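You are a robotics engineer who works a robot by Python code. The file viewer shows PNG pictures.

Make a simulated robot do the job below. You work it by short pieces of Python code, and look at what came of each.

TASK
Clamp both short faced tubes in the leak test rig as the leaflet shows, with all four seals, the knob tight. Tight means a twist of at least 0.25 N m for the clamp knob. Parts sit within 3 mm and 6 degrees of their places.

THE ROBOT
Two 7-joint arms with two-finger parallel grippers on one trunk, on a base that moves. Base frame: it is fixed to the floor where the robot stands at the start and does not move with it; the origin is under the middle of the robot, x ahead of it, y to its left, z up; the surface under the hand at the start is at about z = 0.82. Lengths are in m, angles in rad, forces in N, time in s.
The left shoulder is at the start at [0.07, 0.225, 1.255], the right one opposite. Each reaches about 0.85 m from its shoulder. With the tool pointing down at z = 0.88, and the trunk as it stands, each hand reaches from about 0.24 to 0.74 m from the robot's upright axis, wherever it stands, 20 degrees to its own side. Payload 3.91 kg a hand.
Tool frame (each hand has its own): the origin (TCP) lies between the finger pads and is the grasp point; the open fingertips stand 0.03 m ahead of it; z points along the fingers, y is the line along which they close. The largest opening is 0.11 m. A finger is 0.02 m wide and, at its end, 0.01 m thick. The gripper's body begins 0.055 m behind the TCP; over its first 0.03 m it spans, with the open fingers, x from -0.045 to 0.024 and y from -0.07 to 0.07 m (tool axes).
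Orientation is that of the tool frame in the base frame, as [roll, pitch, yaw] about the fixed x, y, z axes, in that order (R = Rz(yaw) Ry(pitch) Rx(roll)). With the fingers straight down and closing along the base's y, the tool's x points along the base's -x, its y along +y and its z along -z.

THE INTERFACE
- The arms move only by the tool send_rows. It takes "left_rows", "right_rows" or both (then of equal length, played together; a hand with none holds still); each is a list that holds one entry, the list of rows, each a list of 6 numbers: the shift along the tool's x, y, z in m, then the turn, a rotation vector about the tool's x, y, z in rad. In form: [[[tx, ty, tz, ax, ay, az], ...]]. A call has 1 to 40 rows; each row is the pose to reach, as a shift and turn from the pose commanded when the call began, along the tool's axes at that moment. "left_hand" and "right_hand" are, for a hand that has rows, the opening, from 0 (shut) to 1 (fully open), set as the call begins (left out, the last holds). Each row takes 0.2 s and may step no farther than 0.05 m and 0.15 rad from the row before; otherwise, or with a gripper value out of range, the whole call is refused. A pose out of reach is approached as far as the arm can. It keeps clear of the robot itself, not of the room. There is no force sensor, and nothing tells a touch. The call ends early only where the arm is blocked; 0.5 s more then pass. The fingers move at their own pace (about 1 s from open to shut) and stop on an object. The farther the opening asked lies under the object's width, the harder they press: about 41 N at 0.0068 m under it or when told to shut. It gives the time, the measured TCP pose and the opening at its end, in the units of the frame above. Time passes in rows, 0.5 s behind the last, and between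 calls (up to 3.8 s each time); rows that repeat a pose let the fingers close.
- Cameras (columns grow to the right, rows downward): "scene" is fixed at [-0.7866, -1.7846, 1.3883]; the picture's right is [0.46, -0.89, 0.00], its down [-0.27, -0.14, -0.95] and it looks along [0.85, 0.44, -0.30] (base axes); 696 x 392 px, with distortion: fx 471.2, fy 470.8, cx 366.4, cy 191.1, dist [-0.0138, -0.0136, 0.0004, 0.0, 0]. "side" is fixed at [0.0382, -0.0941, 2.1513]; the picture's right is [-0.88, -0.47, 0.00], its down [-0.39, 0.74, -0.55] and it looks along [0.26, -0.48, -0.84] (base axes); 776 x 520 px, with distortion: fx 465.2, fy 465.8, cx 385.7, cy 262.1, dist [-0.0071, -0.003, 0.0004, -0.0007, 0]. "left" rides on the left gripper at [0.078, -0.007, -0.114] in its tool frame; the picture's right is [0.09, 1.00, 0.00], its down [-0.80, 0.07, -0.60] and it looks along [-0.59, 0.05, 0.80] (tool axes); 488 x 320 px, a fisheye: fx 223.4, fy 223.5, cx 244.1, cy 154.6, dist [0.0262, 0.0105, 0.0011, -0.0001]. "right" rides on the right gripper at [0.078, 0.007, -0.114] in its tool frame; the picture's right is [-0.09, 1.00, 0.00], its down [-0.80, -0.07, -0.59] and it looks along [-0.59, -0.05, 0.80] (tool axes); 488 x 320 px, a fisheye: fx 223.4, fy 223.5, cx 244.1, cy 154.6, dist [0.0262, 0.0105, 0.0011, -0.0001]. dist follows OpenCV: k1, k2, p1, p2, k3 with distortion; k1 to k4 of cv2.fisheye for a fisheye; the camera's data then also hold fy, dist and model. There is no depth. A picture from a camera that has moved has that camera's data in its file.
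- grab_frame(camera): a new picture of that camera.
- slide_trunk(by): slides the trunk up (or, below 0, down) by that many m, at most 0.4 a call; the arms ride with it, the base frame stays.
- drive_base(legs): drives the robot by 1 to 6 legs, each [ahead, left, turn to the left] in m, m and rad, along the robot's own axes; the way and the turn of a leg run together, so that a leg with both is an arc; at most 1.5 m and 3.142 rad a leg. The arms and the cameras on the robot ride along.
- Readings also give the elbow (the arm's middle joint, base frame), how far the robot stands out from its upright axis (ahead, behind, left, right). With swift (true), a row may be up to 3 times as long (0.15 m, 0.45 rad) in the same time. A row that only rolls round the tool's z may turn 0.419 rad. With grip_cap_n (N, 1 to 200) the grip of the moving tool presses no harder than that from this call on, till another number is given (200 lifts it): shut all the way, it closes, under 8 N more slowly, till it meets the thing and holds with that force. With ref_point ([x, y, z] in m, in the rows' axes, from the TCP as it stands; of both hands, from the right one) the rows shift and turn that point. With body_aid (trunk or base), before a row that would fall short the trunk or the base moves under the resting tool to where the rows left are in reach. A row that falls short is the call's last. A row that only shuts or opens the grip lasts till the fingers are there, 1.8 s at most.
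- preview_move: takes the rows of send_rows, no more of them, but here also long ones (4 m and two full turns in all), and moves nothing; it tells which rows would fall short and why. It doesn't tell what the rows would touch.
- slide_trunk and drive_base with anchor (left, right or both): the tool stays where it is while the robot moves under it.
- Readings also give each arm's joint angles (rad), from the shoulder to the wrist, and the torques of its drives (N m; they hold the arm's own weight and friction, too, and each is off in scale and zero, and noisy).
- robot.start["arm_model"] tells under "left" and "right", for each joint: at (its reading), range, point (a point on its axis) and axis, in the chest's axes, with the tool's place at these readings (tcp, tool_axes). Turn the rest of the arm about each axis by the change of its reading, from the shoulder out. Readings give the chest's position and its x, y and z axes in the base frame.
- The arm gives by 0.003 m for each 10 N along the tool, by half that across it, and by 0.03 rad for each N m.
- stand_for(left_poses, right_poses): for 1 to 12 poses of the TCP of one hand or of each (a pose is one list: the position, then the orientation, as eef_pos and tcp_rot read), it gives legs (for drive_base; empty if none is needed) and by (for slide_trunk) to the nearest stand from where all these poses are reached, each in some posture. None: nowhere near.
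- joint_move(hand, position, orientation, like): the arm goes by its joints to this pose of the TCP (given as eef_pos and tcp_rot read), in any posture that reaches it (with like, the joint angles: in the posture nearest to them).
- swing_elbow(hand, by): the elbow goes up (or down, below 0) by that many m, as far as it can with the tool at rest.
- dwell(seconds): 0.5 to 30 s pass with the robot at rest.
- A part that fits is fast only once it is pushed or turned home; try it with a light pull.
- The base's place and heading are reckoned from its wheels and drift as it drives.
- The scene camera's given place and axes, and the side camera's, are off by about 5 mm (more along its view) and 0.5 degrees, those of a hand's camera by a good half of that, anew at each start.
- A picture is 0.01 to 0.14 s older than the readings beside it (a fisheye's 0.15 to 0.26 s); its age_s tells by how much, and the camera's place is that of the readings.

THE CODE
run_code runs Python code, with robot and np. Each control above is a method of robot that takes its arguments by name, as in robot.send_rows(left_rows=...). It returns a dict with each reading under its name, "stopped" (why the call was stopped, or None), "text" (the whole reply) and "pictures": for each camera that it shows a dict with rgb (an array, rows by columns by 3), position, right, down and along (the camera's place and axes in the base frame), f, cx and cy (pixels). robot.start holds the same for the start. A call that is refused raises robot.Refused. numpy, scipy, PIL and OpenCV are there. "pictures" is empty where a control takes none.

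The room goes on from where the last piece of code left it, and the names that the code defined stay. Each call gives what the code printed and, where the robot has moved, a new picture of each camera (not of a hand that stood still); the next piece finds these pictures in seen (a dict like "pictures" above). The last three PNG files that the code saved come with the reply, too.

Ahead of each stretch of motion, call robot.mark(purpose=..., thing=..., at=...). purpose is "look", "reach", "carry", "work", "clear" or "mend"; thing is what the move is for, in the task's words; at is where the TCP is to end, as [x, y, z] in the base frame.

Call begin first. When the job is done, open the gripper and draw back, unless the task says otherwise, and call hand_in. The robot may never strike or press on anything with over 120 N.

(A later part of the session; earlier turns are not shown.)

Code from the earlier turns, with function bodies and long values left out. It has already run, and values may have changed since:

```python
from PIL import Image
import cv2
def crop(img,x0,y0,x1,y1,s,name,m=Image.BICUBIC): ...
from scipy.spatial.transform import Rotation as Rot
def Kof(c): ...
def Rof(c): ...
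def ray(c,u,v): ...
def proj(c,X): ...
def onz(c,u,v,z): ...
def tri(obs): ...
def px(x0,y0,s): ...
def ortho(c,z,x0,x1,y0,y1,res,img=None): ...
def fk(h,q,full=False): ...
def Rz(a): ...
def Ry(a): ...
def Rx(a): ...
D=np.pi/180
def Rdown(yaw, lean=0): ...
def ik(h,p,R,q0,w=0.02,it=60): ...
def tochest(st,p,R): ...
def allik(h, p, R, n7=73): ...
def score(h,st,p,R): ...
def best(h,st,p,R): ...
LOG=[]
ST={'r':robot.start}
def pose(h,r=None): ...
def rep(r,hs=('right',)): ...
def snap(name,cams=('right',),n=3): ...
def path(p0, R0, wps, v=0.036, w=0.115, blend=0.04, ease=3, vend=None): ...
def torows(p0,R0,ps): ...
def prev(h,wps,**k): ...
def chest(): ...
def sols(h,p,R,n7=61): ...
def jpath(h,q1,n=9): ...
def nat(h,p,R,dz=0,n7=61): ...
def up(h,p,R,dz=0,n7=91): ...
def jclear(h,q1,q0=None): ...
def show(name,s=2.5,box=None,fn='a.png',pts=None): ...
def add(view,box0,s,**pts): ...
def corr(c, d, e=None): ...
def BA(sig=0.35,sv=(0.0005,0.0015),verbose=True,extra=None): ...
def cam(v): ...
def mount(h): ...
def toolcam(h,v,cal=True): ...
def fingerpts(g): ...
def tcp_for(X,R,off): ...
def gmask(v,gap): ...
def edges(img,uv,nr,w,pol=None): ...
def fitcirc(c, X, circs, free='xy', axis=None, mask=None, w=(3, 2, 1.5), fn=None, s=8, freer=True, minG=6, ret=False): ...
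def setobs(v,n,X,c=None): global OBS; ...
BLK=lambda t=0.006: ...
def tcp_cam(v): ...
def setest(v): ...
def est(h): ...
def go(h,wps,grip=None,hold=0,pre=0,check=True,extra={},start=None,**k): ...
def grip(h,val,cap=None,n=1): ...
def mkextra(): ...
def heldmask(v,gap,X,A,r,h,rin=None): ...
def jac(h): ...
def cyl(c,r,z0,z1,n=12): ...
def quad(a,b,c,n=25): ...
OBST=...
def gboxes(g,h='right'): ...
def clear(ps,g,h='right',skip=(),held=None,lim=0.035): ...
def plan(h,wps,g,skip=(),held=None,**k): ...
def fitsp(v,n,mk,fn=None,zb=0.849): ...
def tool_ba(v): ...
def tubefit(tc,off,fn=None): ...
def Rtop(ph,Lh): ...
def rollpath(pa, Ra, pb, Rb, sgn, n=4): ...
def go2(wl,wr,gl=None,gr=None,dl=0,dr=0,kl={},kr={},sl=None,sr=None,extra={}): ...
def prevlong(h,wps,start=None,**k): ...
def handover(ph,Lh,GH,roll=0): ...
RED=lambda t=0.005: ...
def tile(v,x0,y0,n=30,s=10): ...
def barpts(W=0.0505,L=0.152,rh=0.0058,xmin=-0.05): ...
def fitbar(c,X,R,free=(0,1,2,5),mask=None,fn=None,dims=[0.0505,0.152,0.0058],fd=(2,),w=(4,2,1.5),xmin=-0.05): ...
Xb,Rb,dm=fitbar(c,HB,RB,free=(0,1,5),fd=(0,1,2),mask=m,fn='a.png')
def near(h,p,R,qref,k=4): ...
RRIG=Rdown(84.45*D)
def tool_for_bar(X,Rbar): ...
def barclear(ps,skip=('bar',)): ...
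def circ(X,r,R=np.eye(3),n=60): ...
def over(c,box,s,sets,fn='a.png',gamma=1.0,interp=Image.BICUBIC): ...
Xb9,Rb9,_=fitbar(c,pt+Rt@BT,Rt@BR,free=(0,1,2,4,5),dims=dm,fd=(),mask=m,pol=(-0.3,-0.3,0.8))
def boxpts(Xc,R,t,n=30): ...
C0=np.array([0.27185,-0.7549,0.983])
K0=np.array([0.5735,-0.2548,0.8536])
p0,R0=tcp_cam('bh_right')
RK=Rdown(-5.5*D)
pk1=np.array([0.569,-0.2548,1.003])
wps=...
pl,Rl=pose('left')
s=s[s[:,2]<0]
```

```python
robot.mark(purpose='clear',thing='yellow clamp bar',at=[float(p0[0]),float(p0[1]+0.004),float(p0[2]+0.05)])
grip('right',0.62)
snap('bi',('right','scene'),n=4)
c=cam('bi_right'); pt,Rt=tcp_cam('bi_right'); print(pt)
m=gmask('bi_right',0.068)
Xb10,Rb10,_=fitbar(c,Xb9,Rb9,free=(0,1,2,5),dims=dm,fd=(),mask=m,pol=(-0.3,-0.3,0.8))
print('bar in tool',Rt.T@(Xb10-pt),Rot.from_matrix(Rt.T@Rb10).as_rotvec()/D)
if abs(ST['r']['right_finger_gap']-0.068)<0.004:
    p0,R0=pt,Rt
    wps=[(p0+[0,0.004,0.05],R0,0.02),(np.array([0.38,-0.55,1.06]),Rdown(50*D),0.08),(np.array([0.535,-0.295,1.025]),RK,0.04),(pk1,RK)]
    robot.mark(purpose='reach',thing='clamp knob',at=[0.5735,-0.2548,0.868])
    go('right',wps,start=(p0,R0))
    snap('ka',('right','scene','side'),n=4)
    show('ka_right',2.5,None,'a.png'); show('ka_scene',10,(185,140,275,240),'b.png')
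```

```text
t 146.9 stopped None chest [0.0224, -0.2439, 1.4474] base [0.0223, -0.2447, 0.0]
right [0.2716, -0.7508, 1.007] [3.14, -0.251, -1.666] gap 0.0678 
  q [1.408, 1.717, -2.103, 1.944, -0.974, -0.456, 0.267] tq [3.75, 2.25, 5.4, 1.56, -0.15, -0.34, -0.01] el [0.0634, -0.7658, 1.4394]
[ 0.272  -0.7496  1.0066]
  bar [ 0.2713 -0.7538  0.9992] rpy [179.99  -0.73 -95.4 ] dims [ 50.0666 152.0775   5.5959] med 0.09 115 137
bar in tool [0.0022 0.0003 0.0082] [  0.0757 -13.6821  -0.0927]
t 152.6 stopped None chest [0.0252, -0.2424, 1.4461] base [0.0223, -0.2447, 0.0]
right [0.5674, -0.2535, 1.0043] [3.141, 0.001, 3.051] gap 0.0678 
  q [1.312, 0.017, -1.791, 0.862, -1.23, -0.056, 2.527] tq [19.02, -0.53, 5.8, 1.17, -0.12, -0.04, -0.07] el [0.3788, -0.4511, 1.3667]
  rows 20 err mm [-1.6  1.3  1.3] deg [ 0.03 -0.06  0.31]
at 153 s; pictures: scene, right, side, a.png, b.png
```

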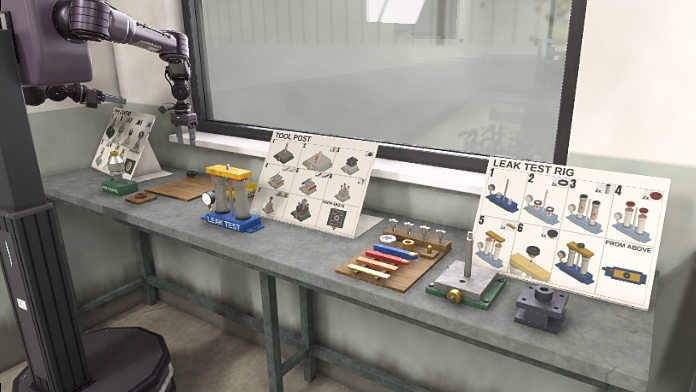

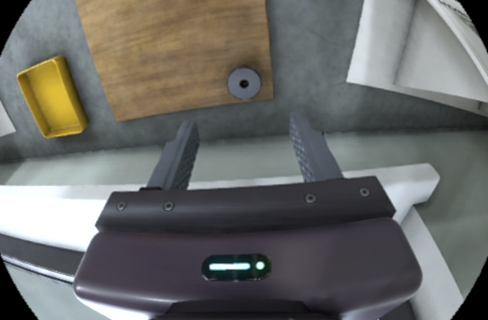

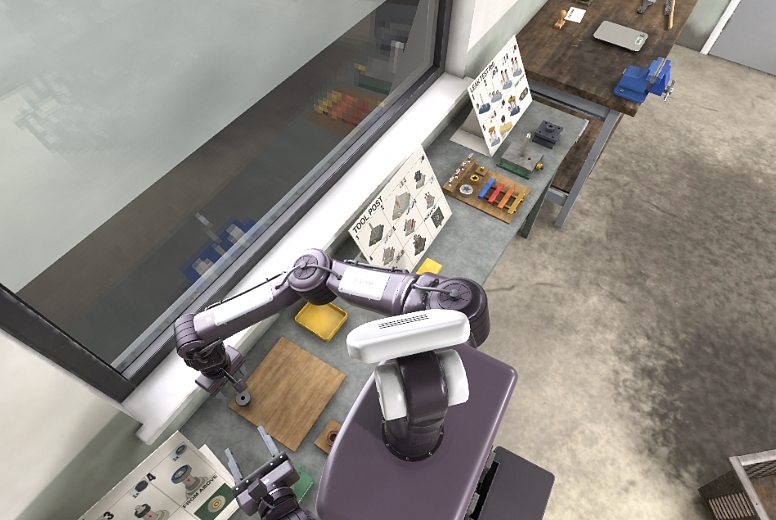

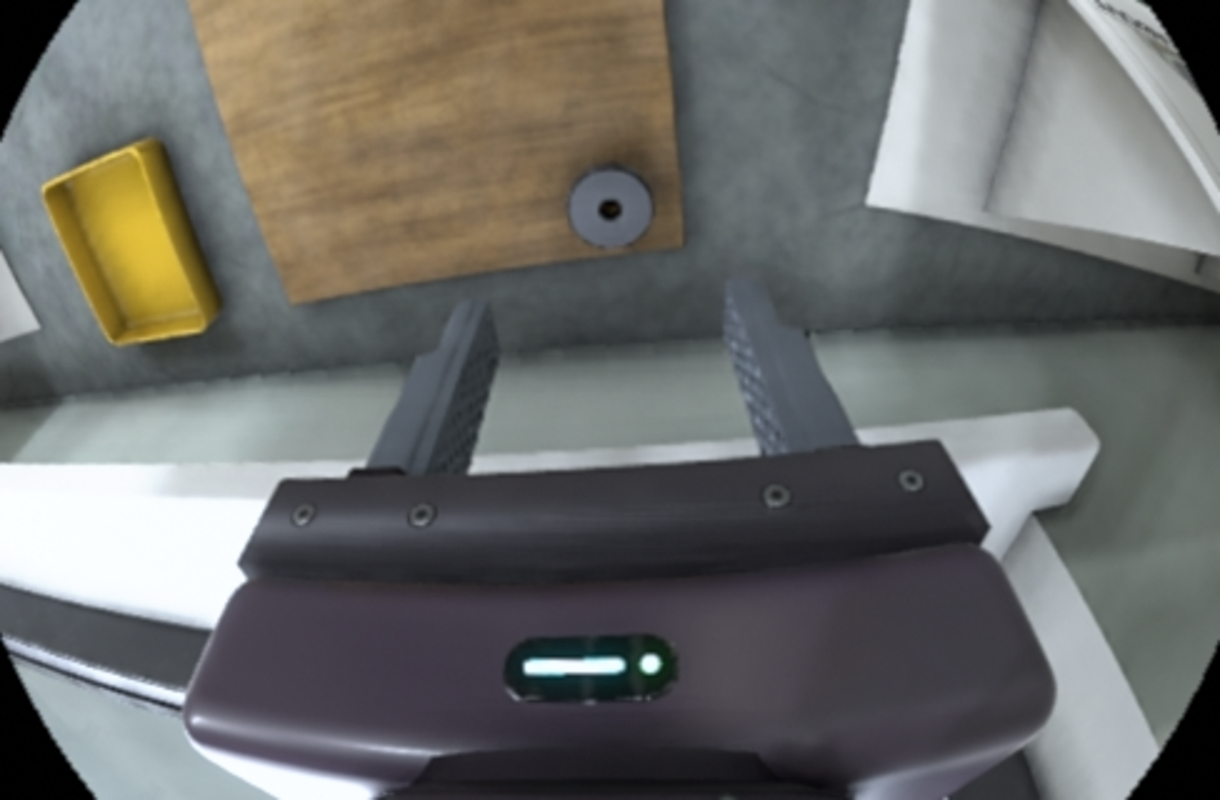

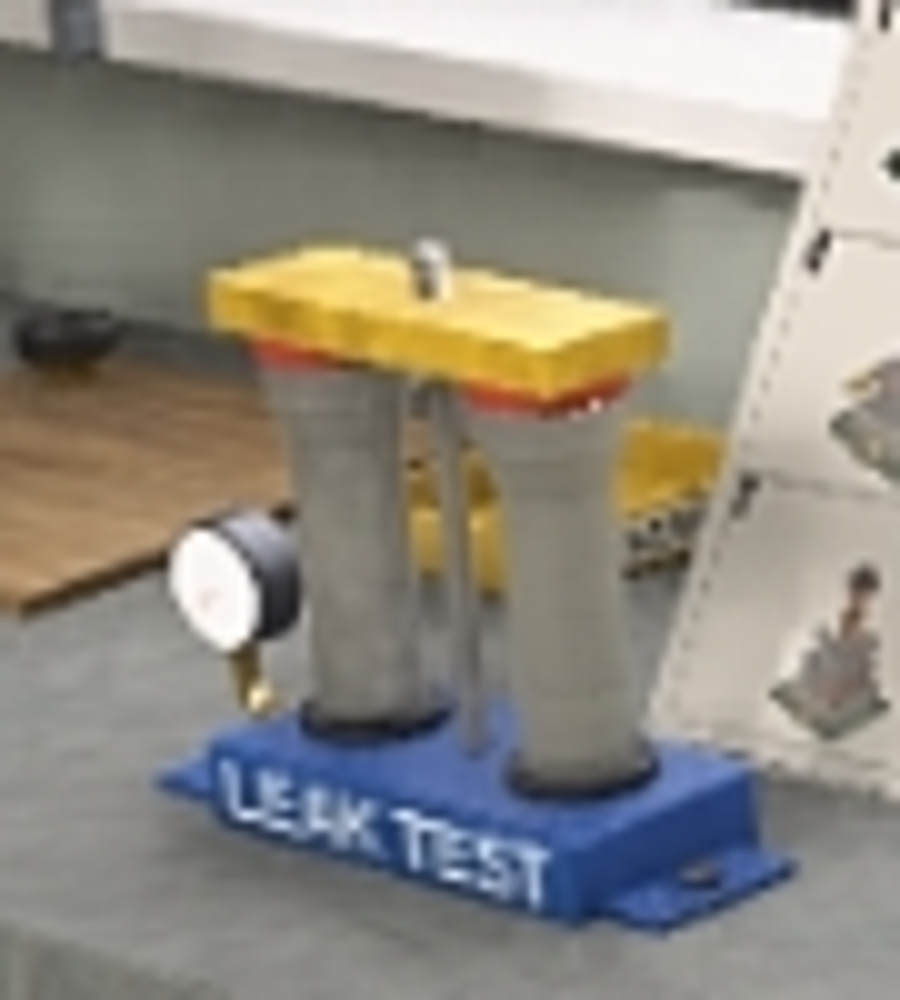

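```python
c=cam('ka_right')
over(c,(0,100,488,260),3,[(OBST['sill'],(255,0,0)),(circ(K0,0.022),(0,255,0))])
print(onz(c,*px(0,0,2.5)(610,209),0.854))
for x,y in ((1072,407),(880,428),(620,446),(200,462)): print('low edge',onz(c,*px(0,0,2.5)(x,y),0.95))
for x,y in ((1100,443),(200,493),(30,497)): print('top edge',onz(c,*px(0,0,2.5)(x,y),0.98))
```

```text
[ 0.5739 -0.2536  0.854 ]
low edge [ 0.6628 -0.0385  0.95  ]
low edge [ 0.6525 -0.1499  0.95  ]
low edge [ 0.6405 -0.2615  0.95  ]
low edge [ 0.62   -0.4756  0.95  ]
top edge [ 0.6585 -0.0447  0.98  ]
top edge [ 0.614  -0.4484  0.98  ]
top edge [ 0.6073 -0.6151  0.98  ]
at 153 s; pictures: a.png
```

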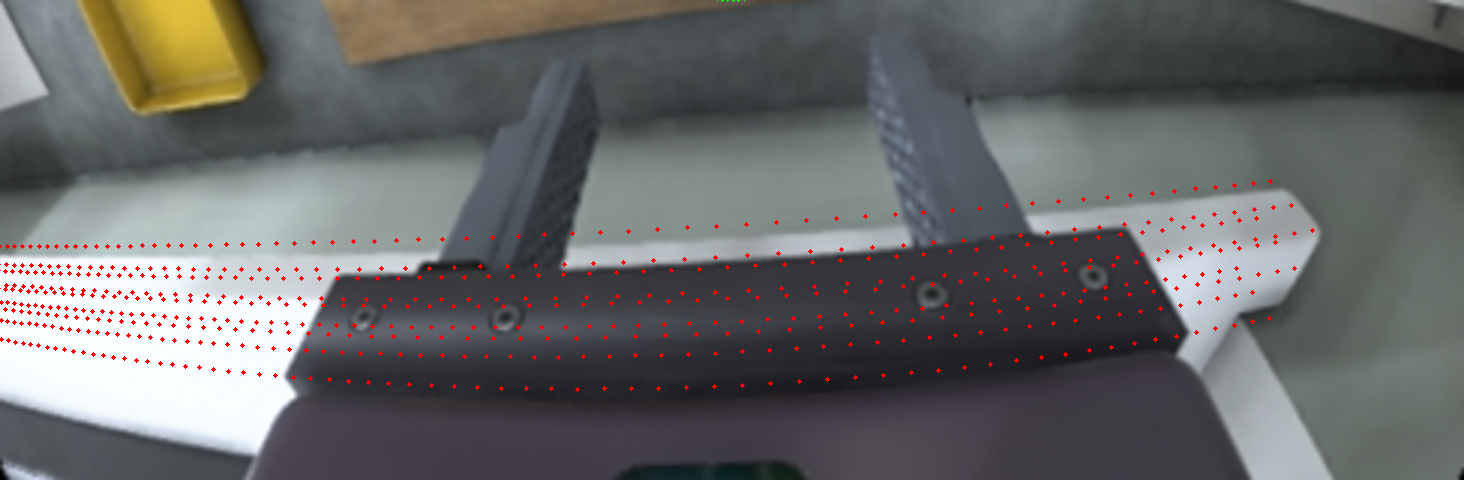

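```python
r=robot.slide_trunk(by=-0.10); rep(r,('right','left'))
snap('kb',('right',),n=6)
c=cam('kb_right'); pt,Rt=tcp_cam('kb_right'); print(pt)
u,v=proj(c,K0)[0]; print(u,v)
over(c,(int(u)-40,int(v)-40,int(u)+40,int(v)+40),12,[(circ(K0,0.022),(0,255,0)),(circ(K0,0.005),(0,255,0))],gamma=0.7)
```

```text
t 154.3 stopped None chest [0.0247, -0.2408, 1.3478] base [0.0223, -0.2447, 0.0]
right [0.5672, -0.2537, 0.905] [3.141, 0.001, 3.051] gap 0.0678 
  q [1.328, 0.012, -1.831, 0.866, -1.211, -0.023, 2.546] tq [18.44, -0.66, 5.61, 0.86, -0.07, -0.18, 0.03] el [0.3825, -0.4522, 1.2698]
left [0.3599, -0.1372, 1.0793] [3.138, -1.313, -0.433] gap 0.0624 
  q [0.649, 1.112, -2.103, 2.485, 1.241, -0.33, -2.808] tq [3.19, 2.74, 1.42, 7.44, 0.55, 0.87, -0.27] el [0.1717, 0.2428, 1.2241]
[ 0.5664 -0.254   0.9044]
243.6817089802855 122.11395337587109
at 154 s; pictures: scene, right, left, side, a.png
```

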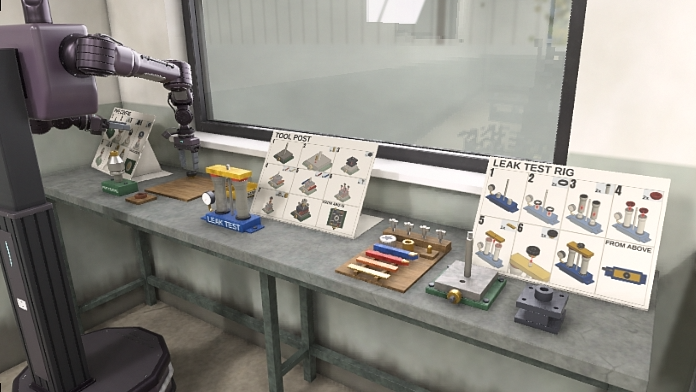

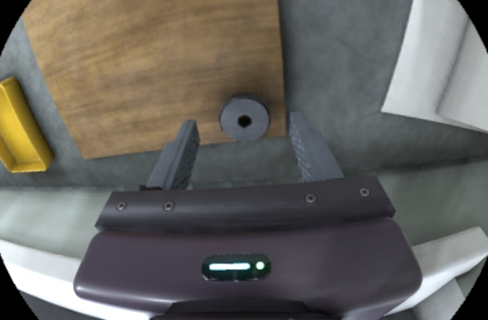

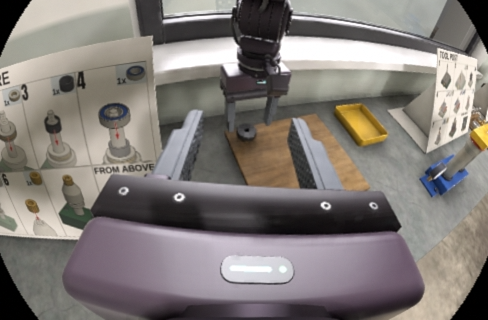

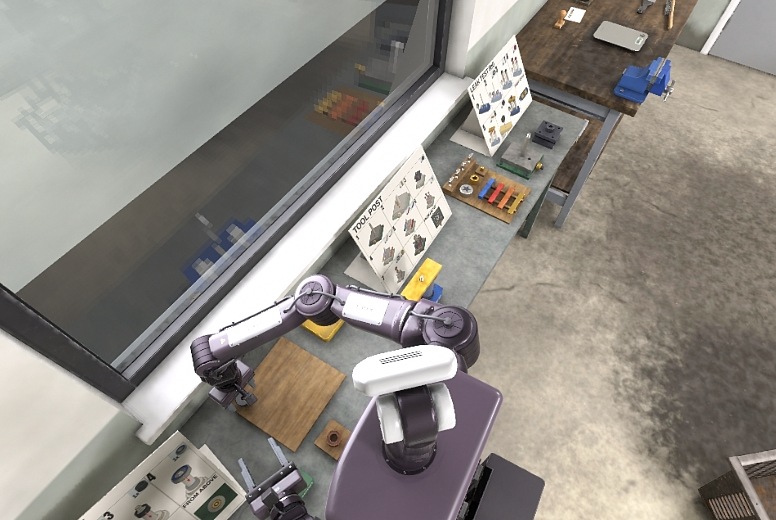

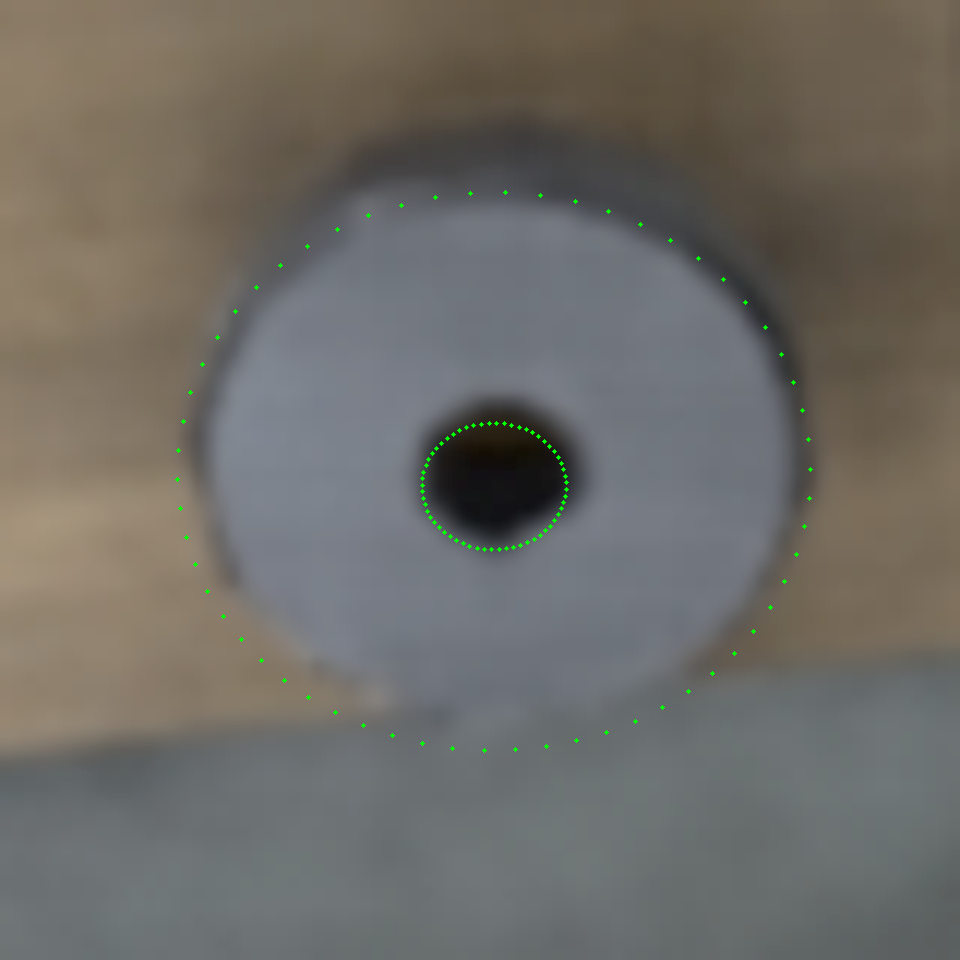

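```python
def topview(c,X,half=0.03,res=0.0001,R=None):
    R=np.eye(3) if R is None else R
    g=np.arange(-half,half,res); a,b=np.meshgrid(g,g)
    P=np.array(X)+np.stack([-b.ravel(),-a.ravel(),0*a.ravel()],1)@R.T
    uv=proj(c,P).reshape(len(g),len(g),2).astype(np.float32)
    return cv2.remap(c['rgb'],uv[...,0],uv[...,1],cv2.INTER_CUBIC)
KX={}
for v in ('ka_right','kb_right','r2a_right','r2b_right','r2c_right','b1a_right','b1b_right'):
    X,rs=fitcirc(cam(v),K0,[(0,0.0055,'all',(.6,.6,.6))],w=(3,2,1.5)); KX[v]=proj(cam(v),X)[0]
print(tri([(cam(v),*uv) for v,uv in KX.items()]))
Kb=onz(cam('kb_right'),*KX['kb_right'],0.854); print(Kb)
T=[]
for v,z in (('kb_right',0.852),('kb_right',0.841),('r2b_right',0.852),('r2b_right',0.841)):
    X=onz(cam(v),*KX[v],0.854); im=topview(cam(v),np.r_[X[:2],z]); im=np.clip((im/255.)**0.7*420-70,0,255).astype(np.uint8)
    for a in range(0,360,15):
        cv2.circle(im,(int(300-250*np.sin(a*D)),int(300-250*np.cos(a*D))),2 if a%30 else 4,(0,255,0),-1)
        cv2.circle(im,(int(300-220*np.sin(a*D)),int(300-220*np.cos(a*D))),1,(255,0,0),-1)
    T.append(im)
Image.fromarray(np.vstack([np.hstack(T[:2]),np.hstack(T[2:])])).save('a.png')
snap('kb',('left',),n=6); show('kb_left',14,(216,100,280,150),'b.png')
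```

```text
fit [ 0.5742 -0.2538  0.8536] r [5.37] med 0.11 n 73
  fit [ 0.5724 -0.2543  0.8536] r [5.61] med 0.09 n 73
  fit [ 0.5735 -0.2549  0.8536] r [5.14] med 0.17 n 73
  fit [ 0.5718 -0.2566  0.8536] r [4.98] med 0.15 n 73
  fit [ 0.5742 -0.254   0.8536] r [5.09] med 0.11 n 73
  fit [ 0.5738 -0.2545  0.8536] r [4.82] med 0.1 n 73
  fit [ 0.5739 -0.2544  0.8536] r [4.74] med 0.08 n 73
(array([ 0.574 , -0.2544,  0.8528]), [[-0.5, -0.3], [0.2, 1.2], [0.0, -0.1], [1.3, 1.4], [-0.8, -0.7], [-0.1, -0.2], [-0.3, -0.5]])
[ 0.5722 -0.2542  0.854 ]
at 154 s; pictures: a.png, b.png
```

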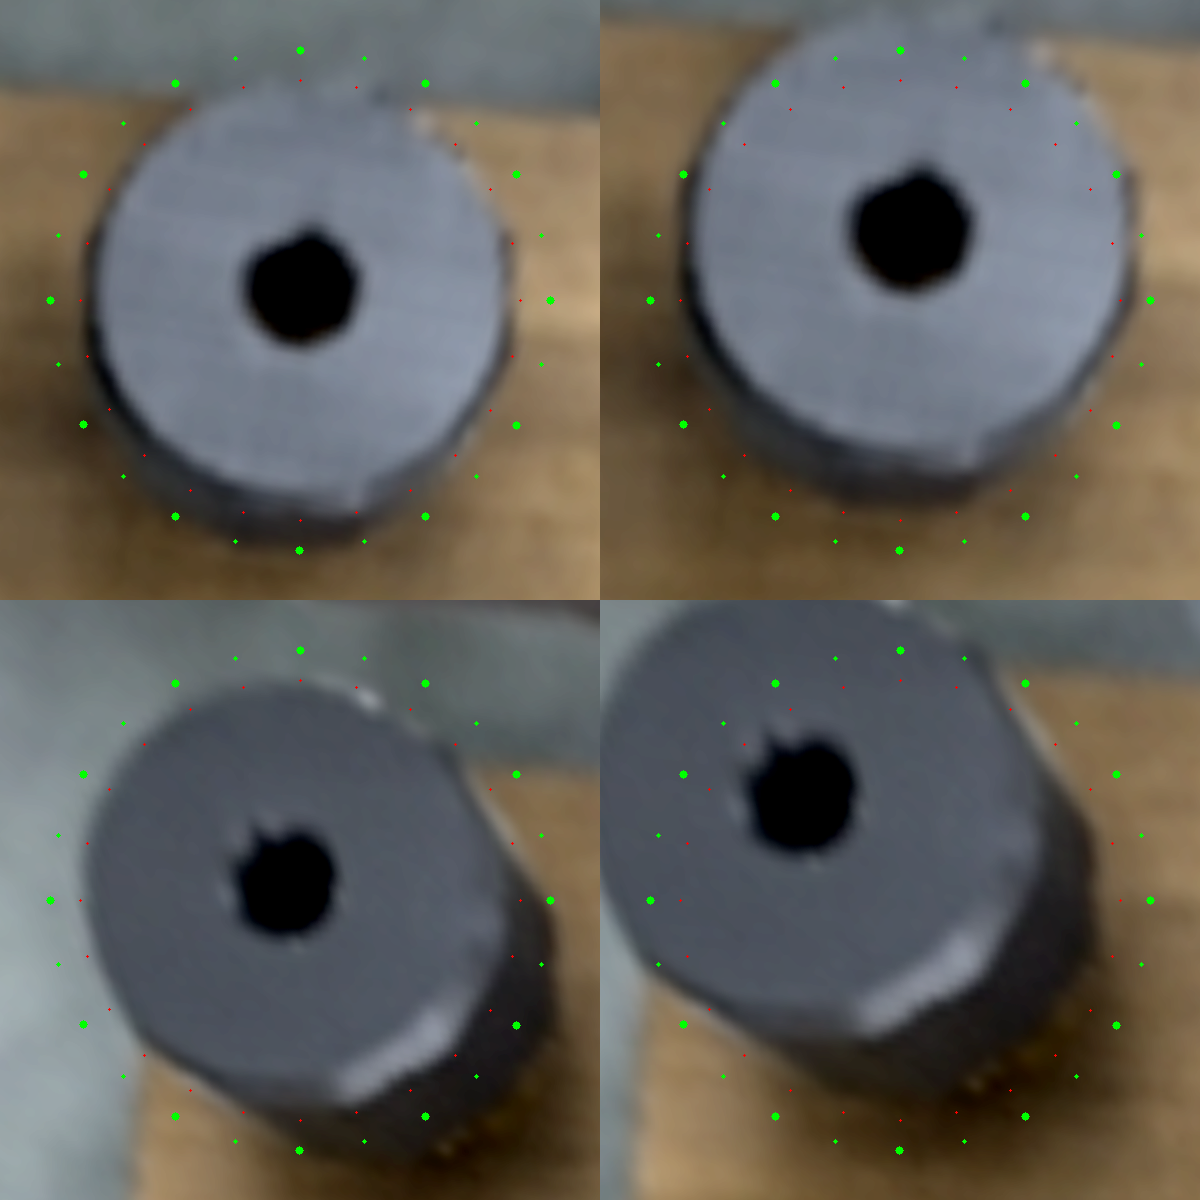

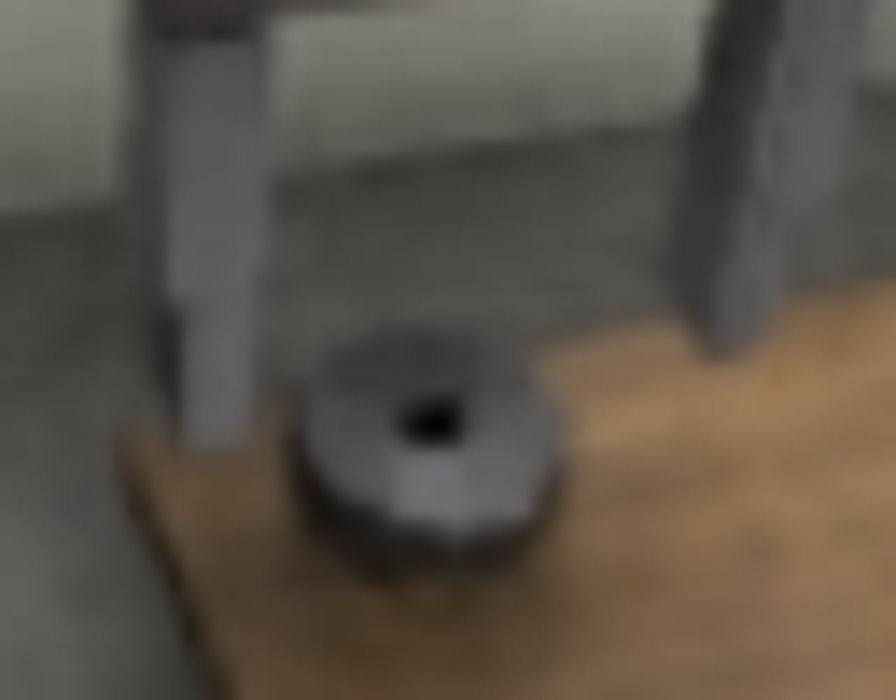

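```python
RK=Rdown(-2.5*D); pkg=np.array([0.5727,-0.2543,0.8675])
go('right',[(pkg+[0,0,0.018],RK,0.008),(pkg,RK)],start=(pt,Rt),v=0.011)
snap('kc',('right','left'),n=6)
c=cam('kc_right'); pt,Rt=tcp_cam('kc_right'); print(pt)
X,rs=fitcirc(c,[0.5727,-0.2543,0.853],[(0,0.0055,'all',(.6,.6,.6))],w=(4,2,1.5))
print('in tool',Rt.T@(X-pt))
u,v=proj(c,X)[0]
over(c,(int(u)-70,int(v)-50,int(u)+70,int(v)+50),8,[(circ(X,0.0205),(0,255,0)),(circ(X,0.0055),(0,255,0))],gamma=0.7)
show('kc_left',14,(216,100,280,150),'b.png')
```

```text
t 156.5 stopped None chest [0.025, -0.2408, 1.3478] base [0.0223, -0.2447, 0.0]
right [0.573, -0.2533, 0.8711] [-3.14, -0.001, 3.09] gap 0.0678 
  q [1.264, -0.072, -1.88, 0.684, -1.154, 0.016, 2.429] tq [19.02, -1.87, 4.45, 0.06, -0.2, -0.14, 0.02] el [0.3721, -0.4257, 1.252]
  rows 6 err mm [0.3 1.  3.6] deg [-0.09  0.06 -0.46]
[ 0.5725 -0.2532  0.8703]
  fit [ 0.5742 -0.2535  0.853 ] r [5.43] med 0.28 n 73
in tool [-0.0018 -0.0002  0.0173]
at 157 s; pictures: scene, right, side, a.png, b.png
```

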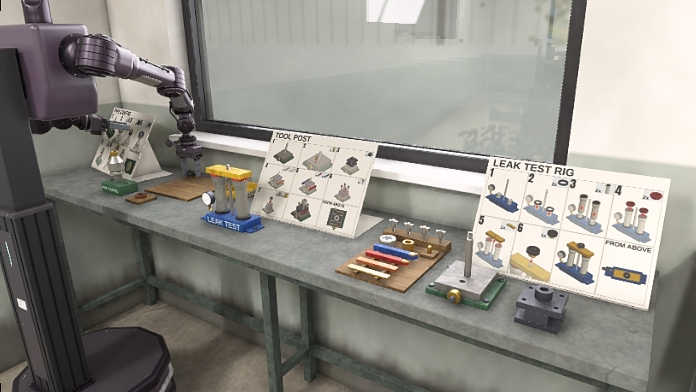

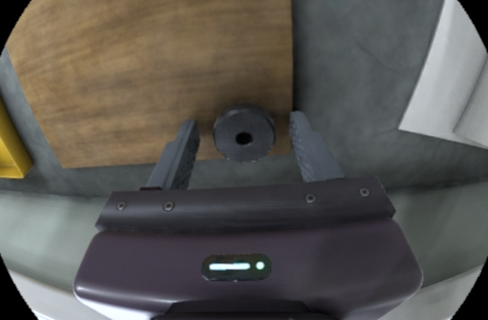

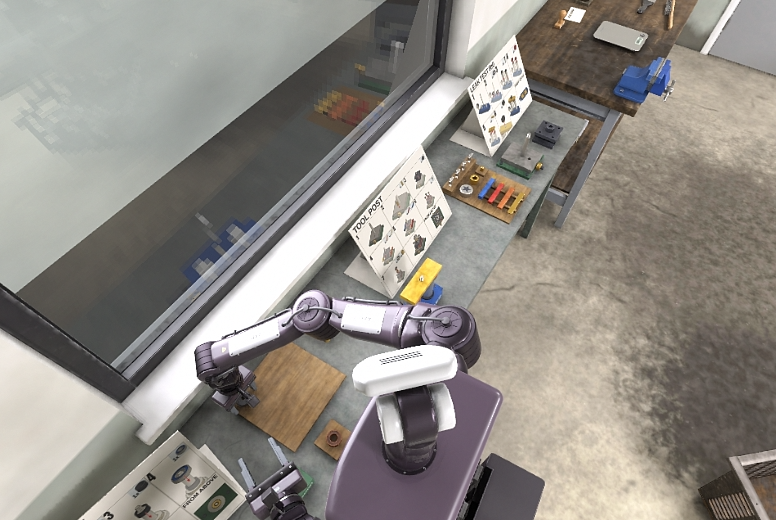

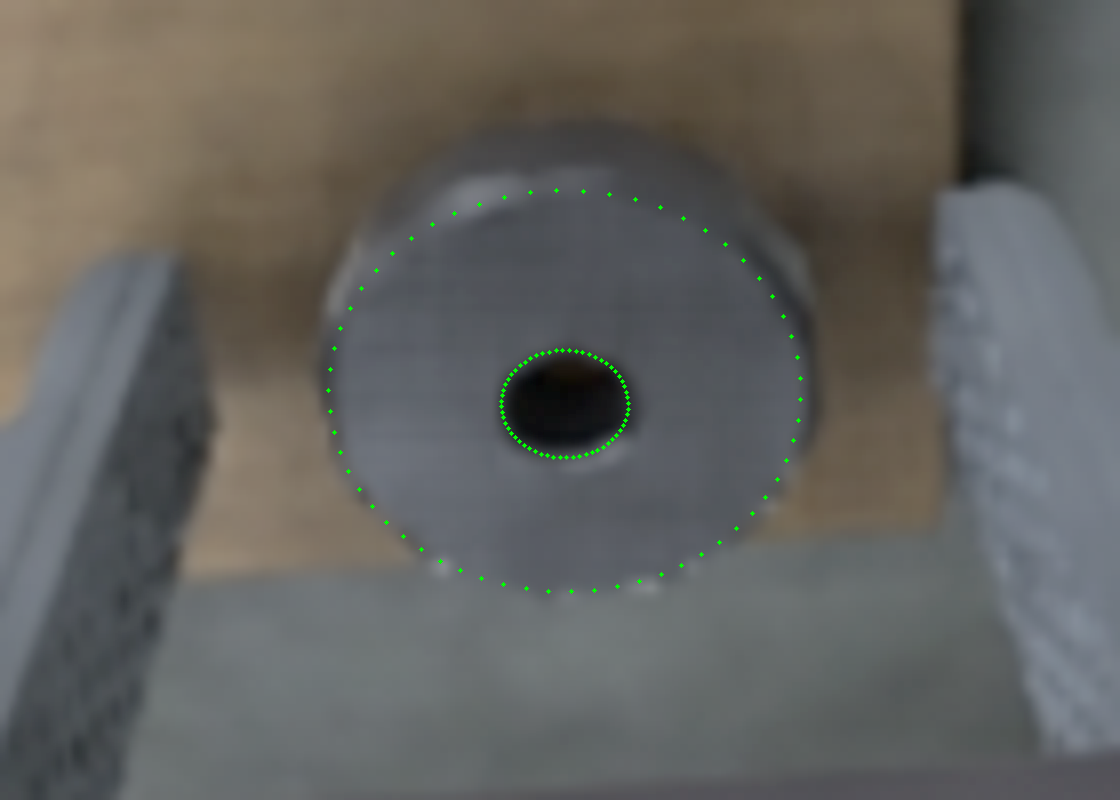

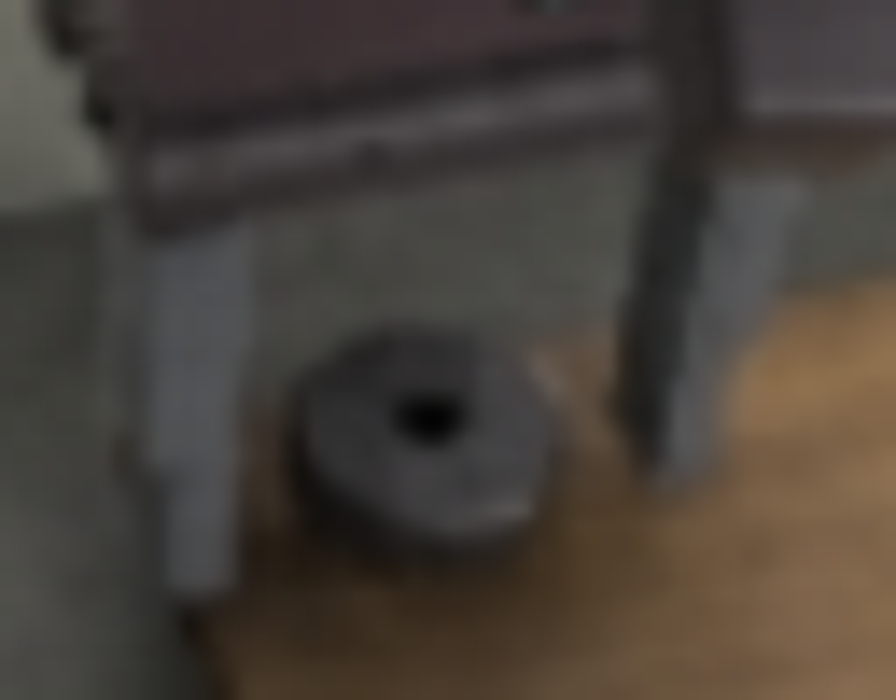

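```python
r=robot.send_rows(right_rows=[[[-0.0012,0,0.002,0,0,0]]*6],right_hand=0.0,grip_cap_n=45); rep(r)
snap('kd',('right','left'),n=6)
c=cam('kd_right'); pt,Rt=tcp_cam('kd_right'); print(pt)
X,rs=fitcirc(c,[0.5735,-0.2535,0.853],[(0,0.0055,'all',(.6,.6,.6))],w=(4,2,1.5))
print('in tool',Rt.T@(X-pt))
u,v=proj(c,X)[0]
over(c,(int(u)-70,int(v)-50,int(u)+70,int(v)+50),8,[(circ(X,0.0205),(0,255,0)),(circ(X,0.0055),(0,255,0))],gamma=0.7)
show('kd_left',14,(216,100,280,150),'b.png')
```

```text
t 157.8 stopped None chest [0.025, -0.2406, 1.3478] base [0.0223, -0.2447, 0.0]
right [0.5747, -0.2533, 0.8684] [-3.139, 0.001, 3.097] gap 0.0427 
  q [1.258, -0.084, -1.885, 0.66, -1.148, 0.021, 2.416] tq [18.59, -1.31, 4.35, 0.31, -0.12, -0.04, -0.01] el [0.3691, -0.422, 1.253]
[ 0.5755 -0.2536  0.8681]
  fit [ 0.5751 -0.2541  0.853 ] r [5.44] med 0.27 n 73
in tool [ 0.0004 -0.0005  0.0151]
at 158 s; pictures: scene, right, side, a.png, b.png
```

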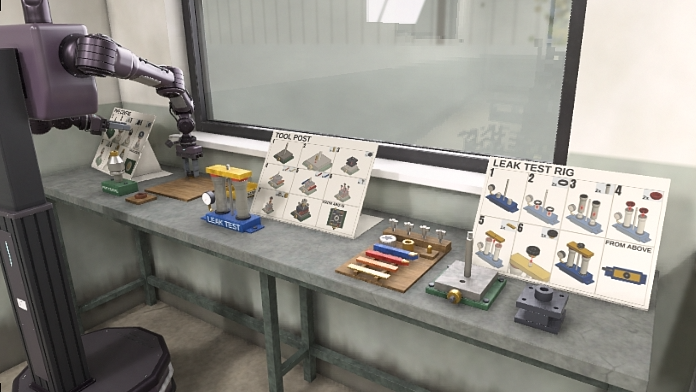

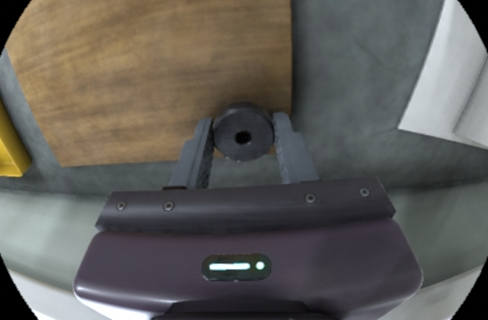

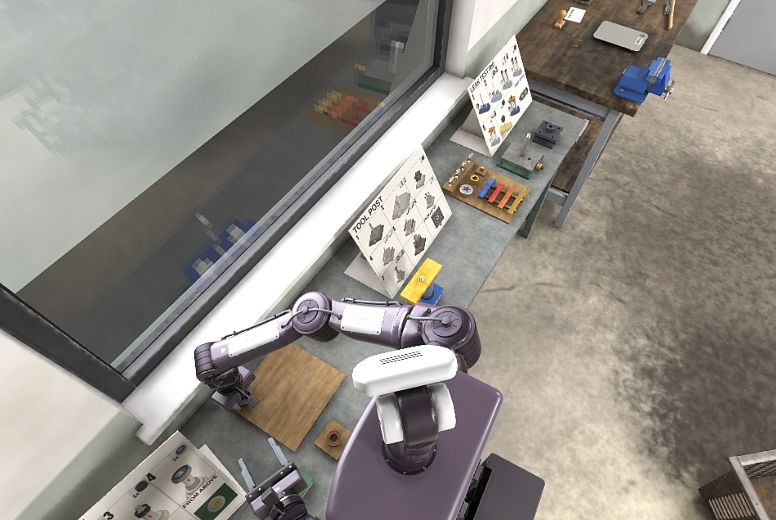

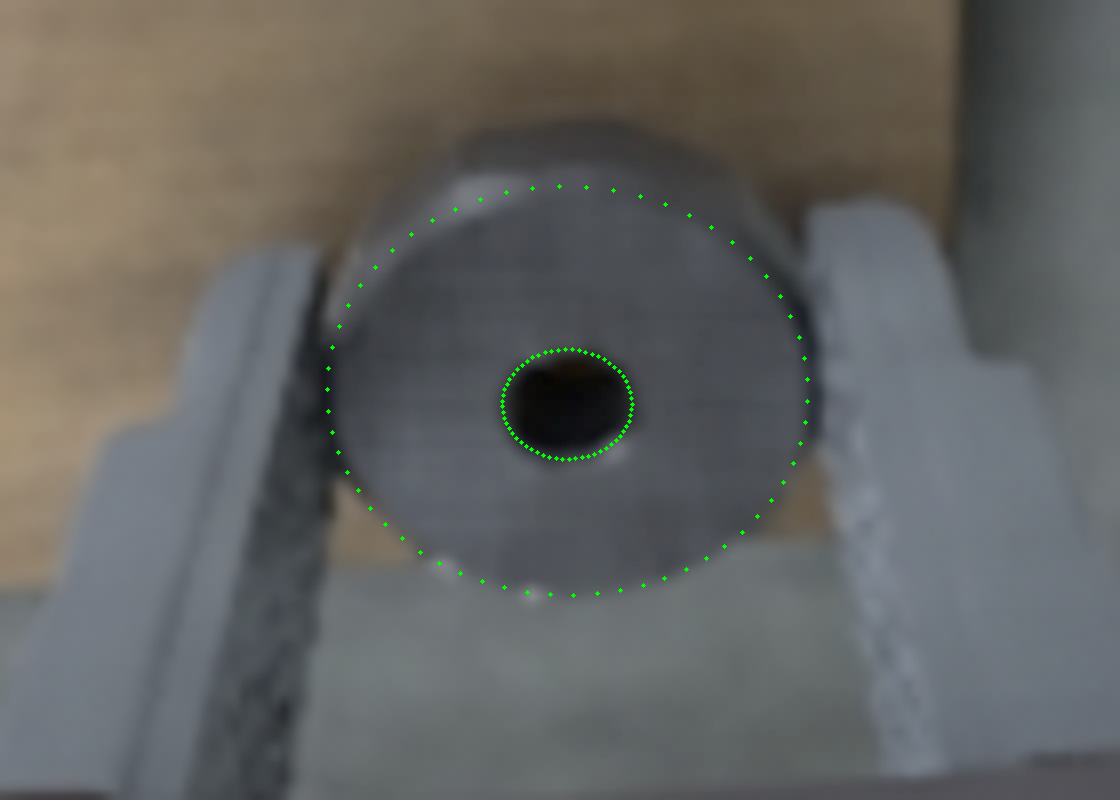

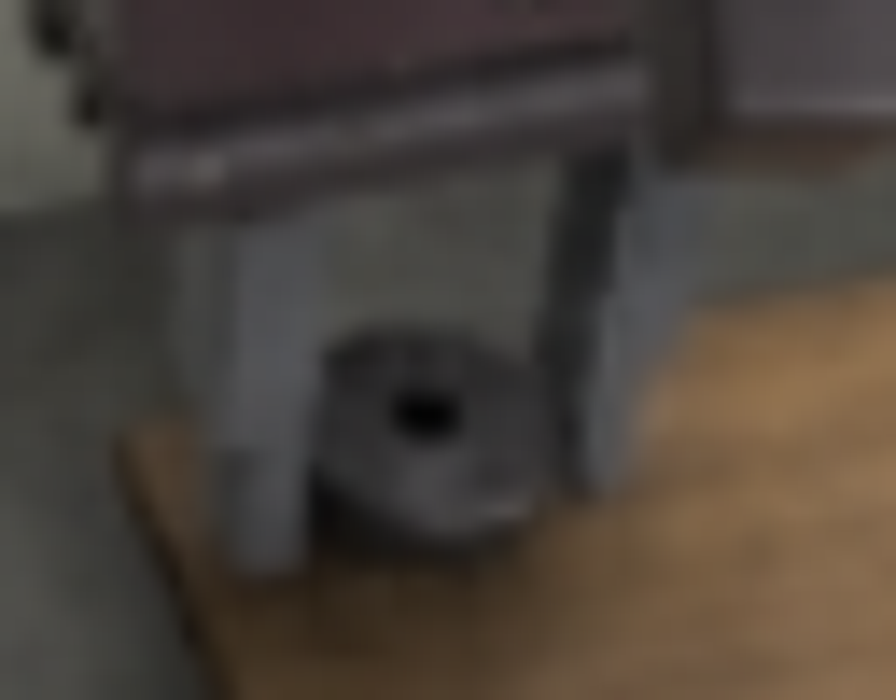

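```python
robot.mark(purpose='carry',thing='clamp knob',at=[0.272,-0.755,1.048])
r=robot.slide_trunk(by=0.10); rep(r,('right',))
snap('ke',('right','left','scene'),n=6)
c=cam('ke_right'); pt,Rt=tcp_cam('ke_right'); print(pt)
X,rs=fitcirc(c,pt+Rt@[0.0004,-0.0005,0.0151],[(0,0.0055,'all',(.6,.6,.6))],w=(4,2,1.5))
print('in tool',Rt.T@(X-pt))
u,v=proj(c,X)[0]
over(c,(int(u)-70,int(v)-50,int(u)+70,int(v)+50),8,[(circ(X,0.0205),(0,255,0)),(circ(X,0.0055),(0,255,0))],gamma=0.7)
show('ke_scene',20,(168,120,208,160),'b.png')
def torows(p0,R0,ps):
    out=[];prev=np.zeros(3)
    for p,R in ps:
        rv=Rot.from_matrix(R0.T@R).as_rotvec(); n=np.linalg.norm(rv)
        if n>1e-6:
            cands=[rv*(1+k*2*np.pi/n) for k in(-2,-1,0,1)]
            rv=min(cands,key=lambda q:np.linalg.norm(q-prev))
        prev=rv; out.append([float(x) for x in np.r_[R0.T@(p-p0),rv]])
    return out
for yaw in (200,215,230,240):
    wk=[(np.array([0.53,-0.30,1.03]),Rdown(25*D),0.04),(np.array([0.39,-0.52,1.085]),Rdown(yaw*0.55*D),0.06),(np.array([0.2745,-0.745,1.082]),Rdown((yaw-6)*D),0.015),(np.array([0.272,-0.7549,1.062]),Rdown(yaw*D))]
    plan('right',wk,0.043,held=([-.022,-.022,0.015],[.022,.022,0.038]),w=0.14)
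```

```text
t 159.7 stopped None chest [0.0255, -0.2419, 1.4415] base [0.0223, -0.2447, 0.0]
right [0.5748, -0.2534, 0.966] [-3.139, 0.001, 3.097] gap 0.0427 
  q [1.265, -0.077, -1.881, 0.675, -1.154, 0.017, 2.423] tq [19.5, -1.48, 4.63, 0.67, -0.2, -0.12, 0.04] el [0.3709, -0.428, 1.3484]
[ 0.576  -0.2528  0.9644]
  fit [ 0.5761 -0.2531  0.9493] r [5.84] med 0.09 n 73
in tool [-0.0002 -0.0003  0.0151]
28 rows; 71 {'stud': (0.005, 'held', 70), 'bar': (0.025, 'held', 70)} every row is in reach
30 rows; 76 {'stud': (0.005, 'held', 75), 'bar': (0.025, 'held', 75)} every row is in reach
31 rows; 82 {'stud': (0.005, 'held', 81), 'bar': (0.025, 'held', 81)} every row is in reach
33 rows; 85 {'stud': (0.005, 'held', 84), 'bar': (0.025, 'held', 84)} every row is in reach
at 160 s; pictures: scene, right, left, side, a.png, b.png
```

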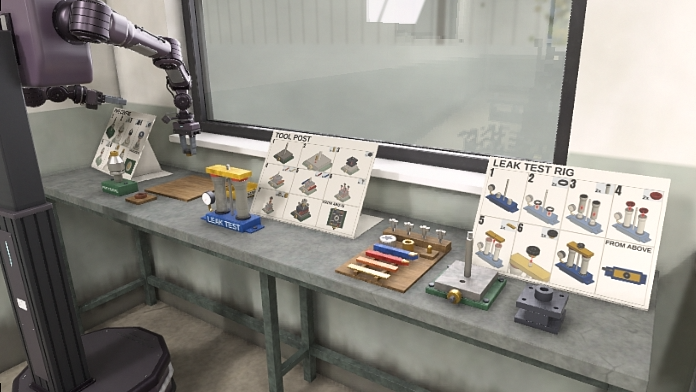

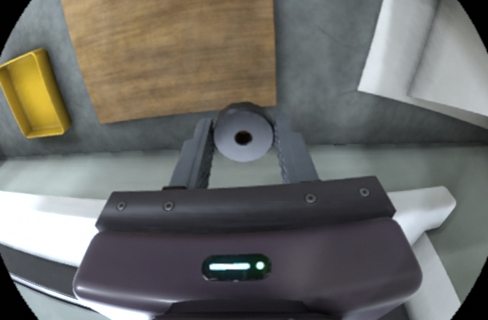

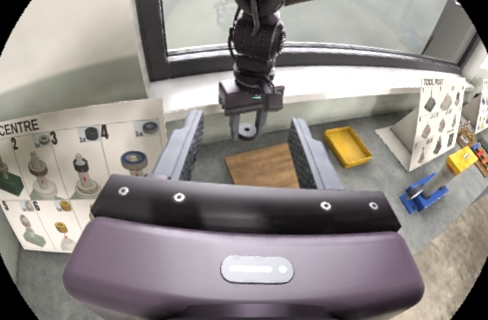

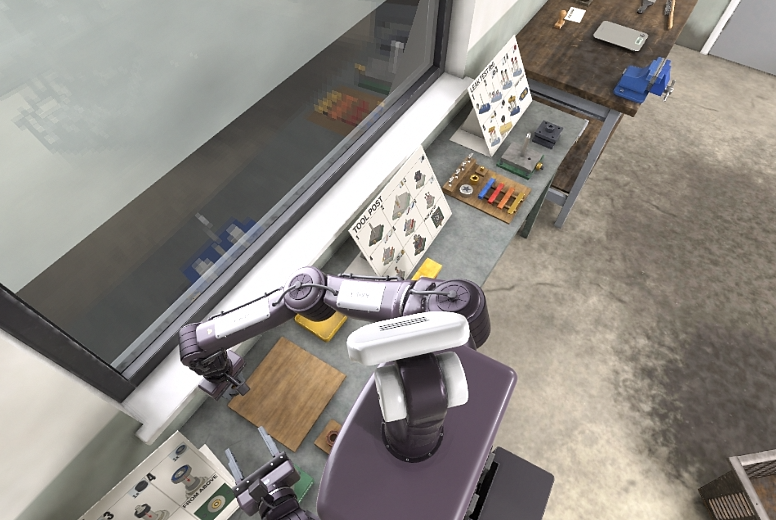

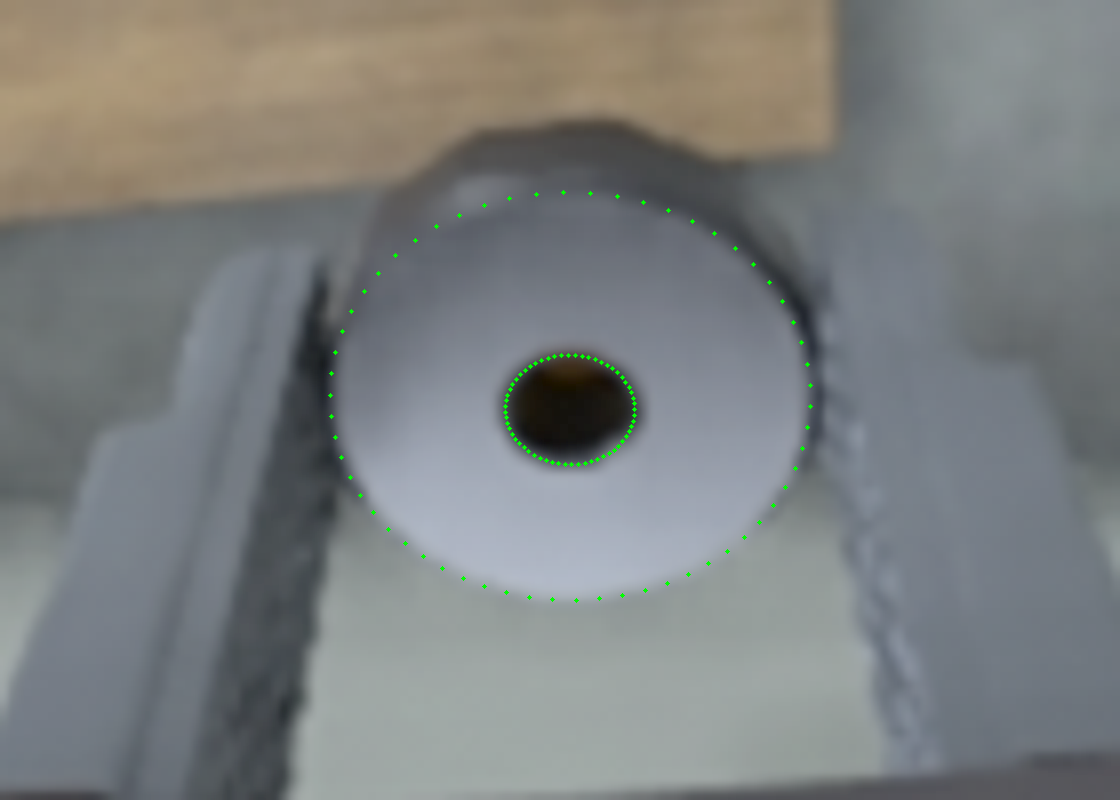

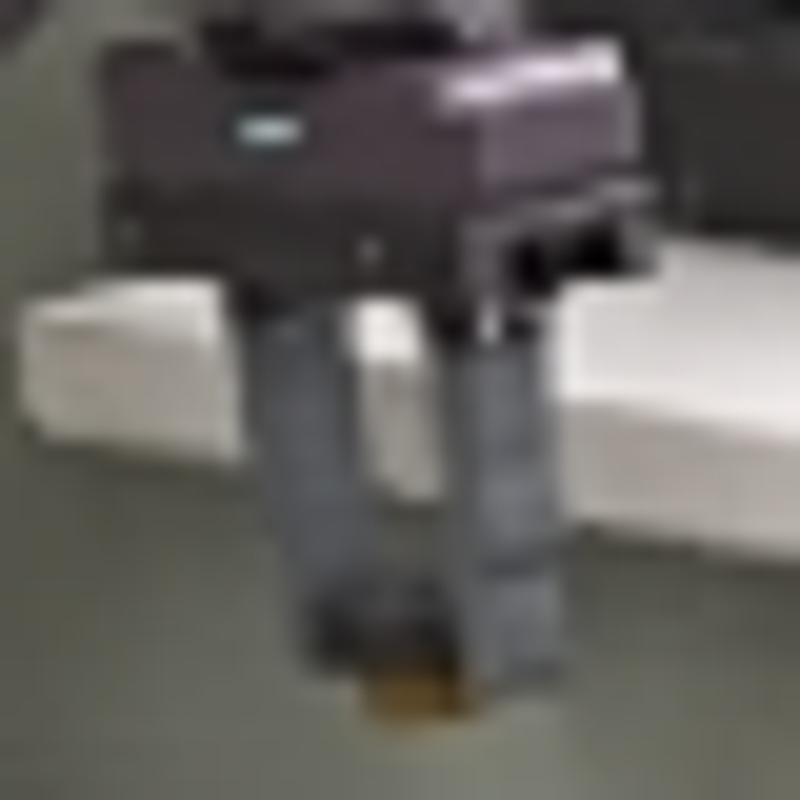

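```python
KT=np.array([-0.0001,-0.0002,0.015]); yaw=228
wk=[(np.array([0.53,-0.30,1.03]),Rdown(25*D),0.04),(np.array([0.39,-0.52,1.085]),Rdown(yaw*0.55*D),0.06),(np.array([0.2745,-0.745,1.082]),Rdown((yaw-6)*D),0.015),(np.array([0.272,-0.7549,1.0615]),Rdown(yaw*D))]
p0,R0=est('right'); ps=path(p0,R0,wk,w=0.14)
pe=ps[-1][0]; ext=[(pe-[0,0,0.015+0.008*k/7],Rdown((yaw-43*k)*D)) for k in range(8)]
print(robot.preview_move(right_rows=[torows(p0,R0,ps[:-1:2]+ps[-1:]+ext)])['text'])
go('right',wk,w=0.14)
snap('kf',('right','scene'),n=6)
show('kf_right',2.5,None,'a.png'); show('kf_scene',12,(195,130,265,205),'b.png')
```

```text
every row is in reach
t 166.4 stopped None chest [0.023, -0.2446, 1.4448] base [0.0223, -0.2447, 0.0]
right [0.2697, -0.756, 1.0623] [-3.141, -0.003, 0.829] gap 0.0427 
  q [1.583, 1.925, -1.993, 1.927, -1.183, -0.143, -2.424] tq [2.65, -0.09, 7.16, 1.57, -0.13, -0.04, -0.02] el [0.0011, -0.7524, 1.4358]
  rows 31 err mm [-2.3 -1.1  0.8] deg [ 0.15 -0.09 -0.5 ]
at 166 s; pictures: scene, right, side, a.png, b.png
```

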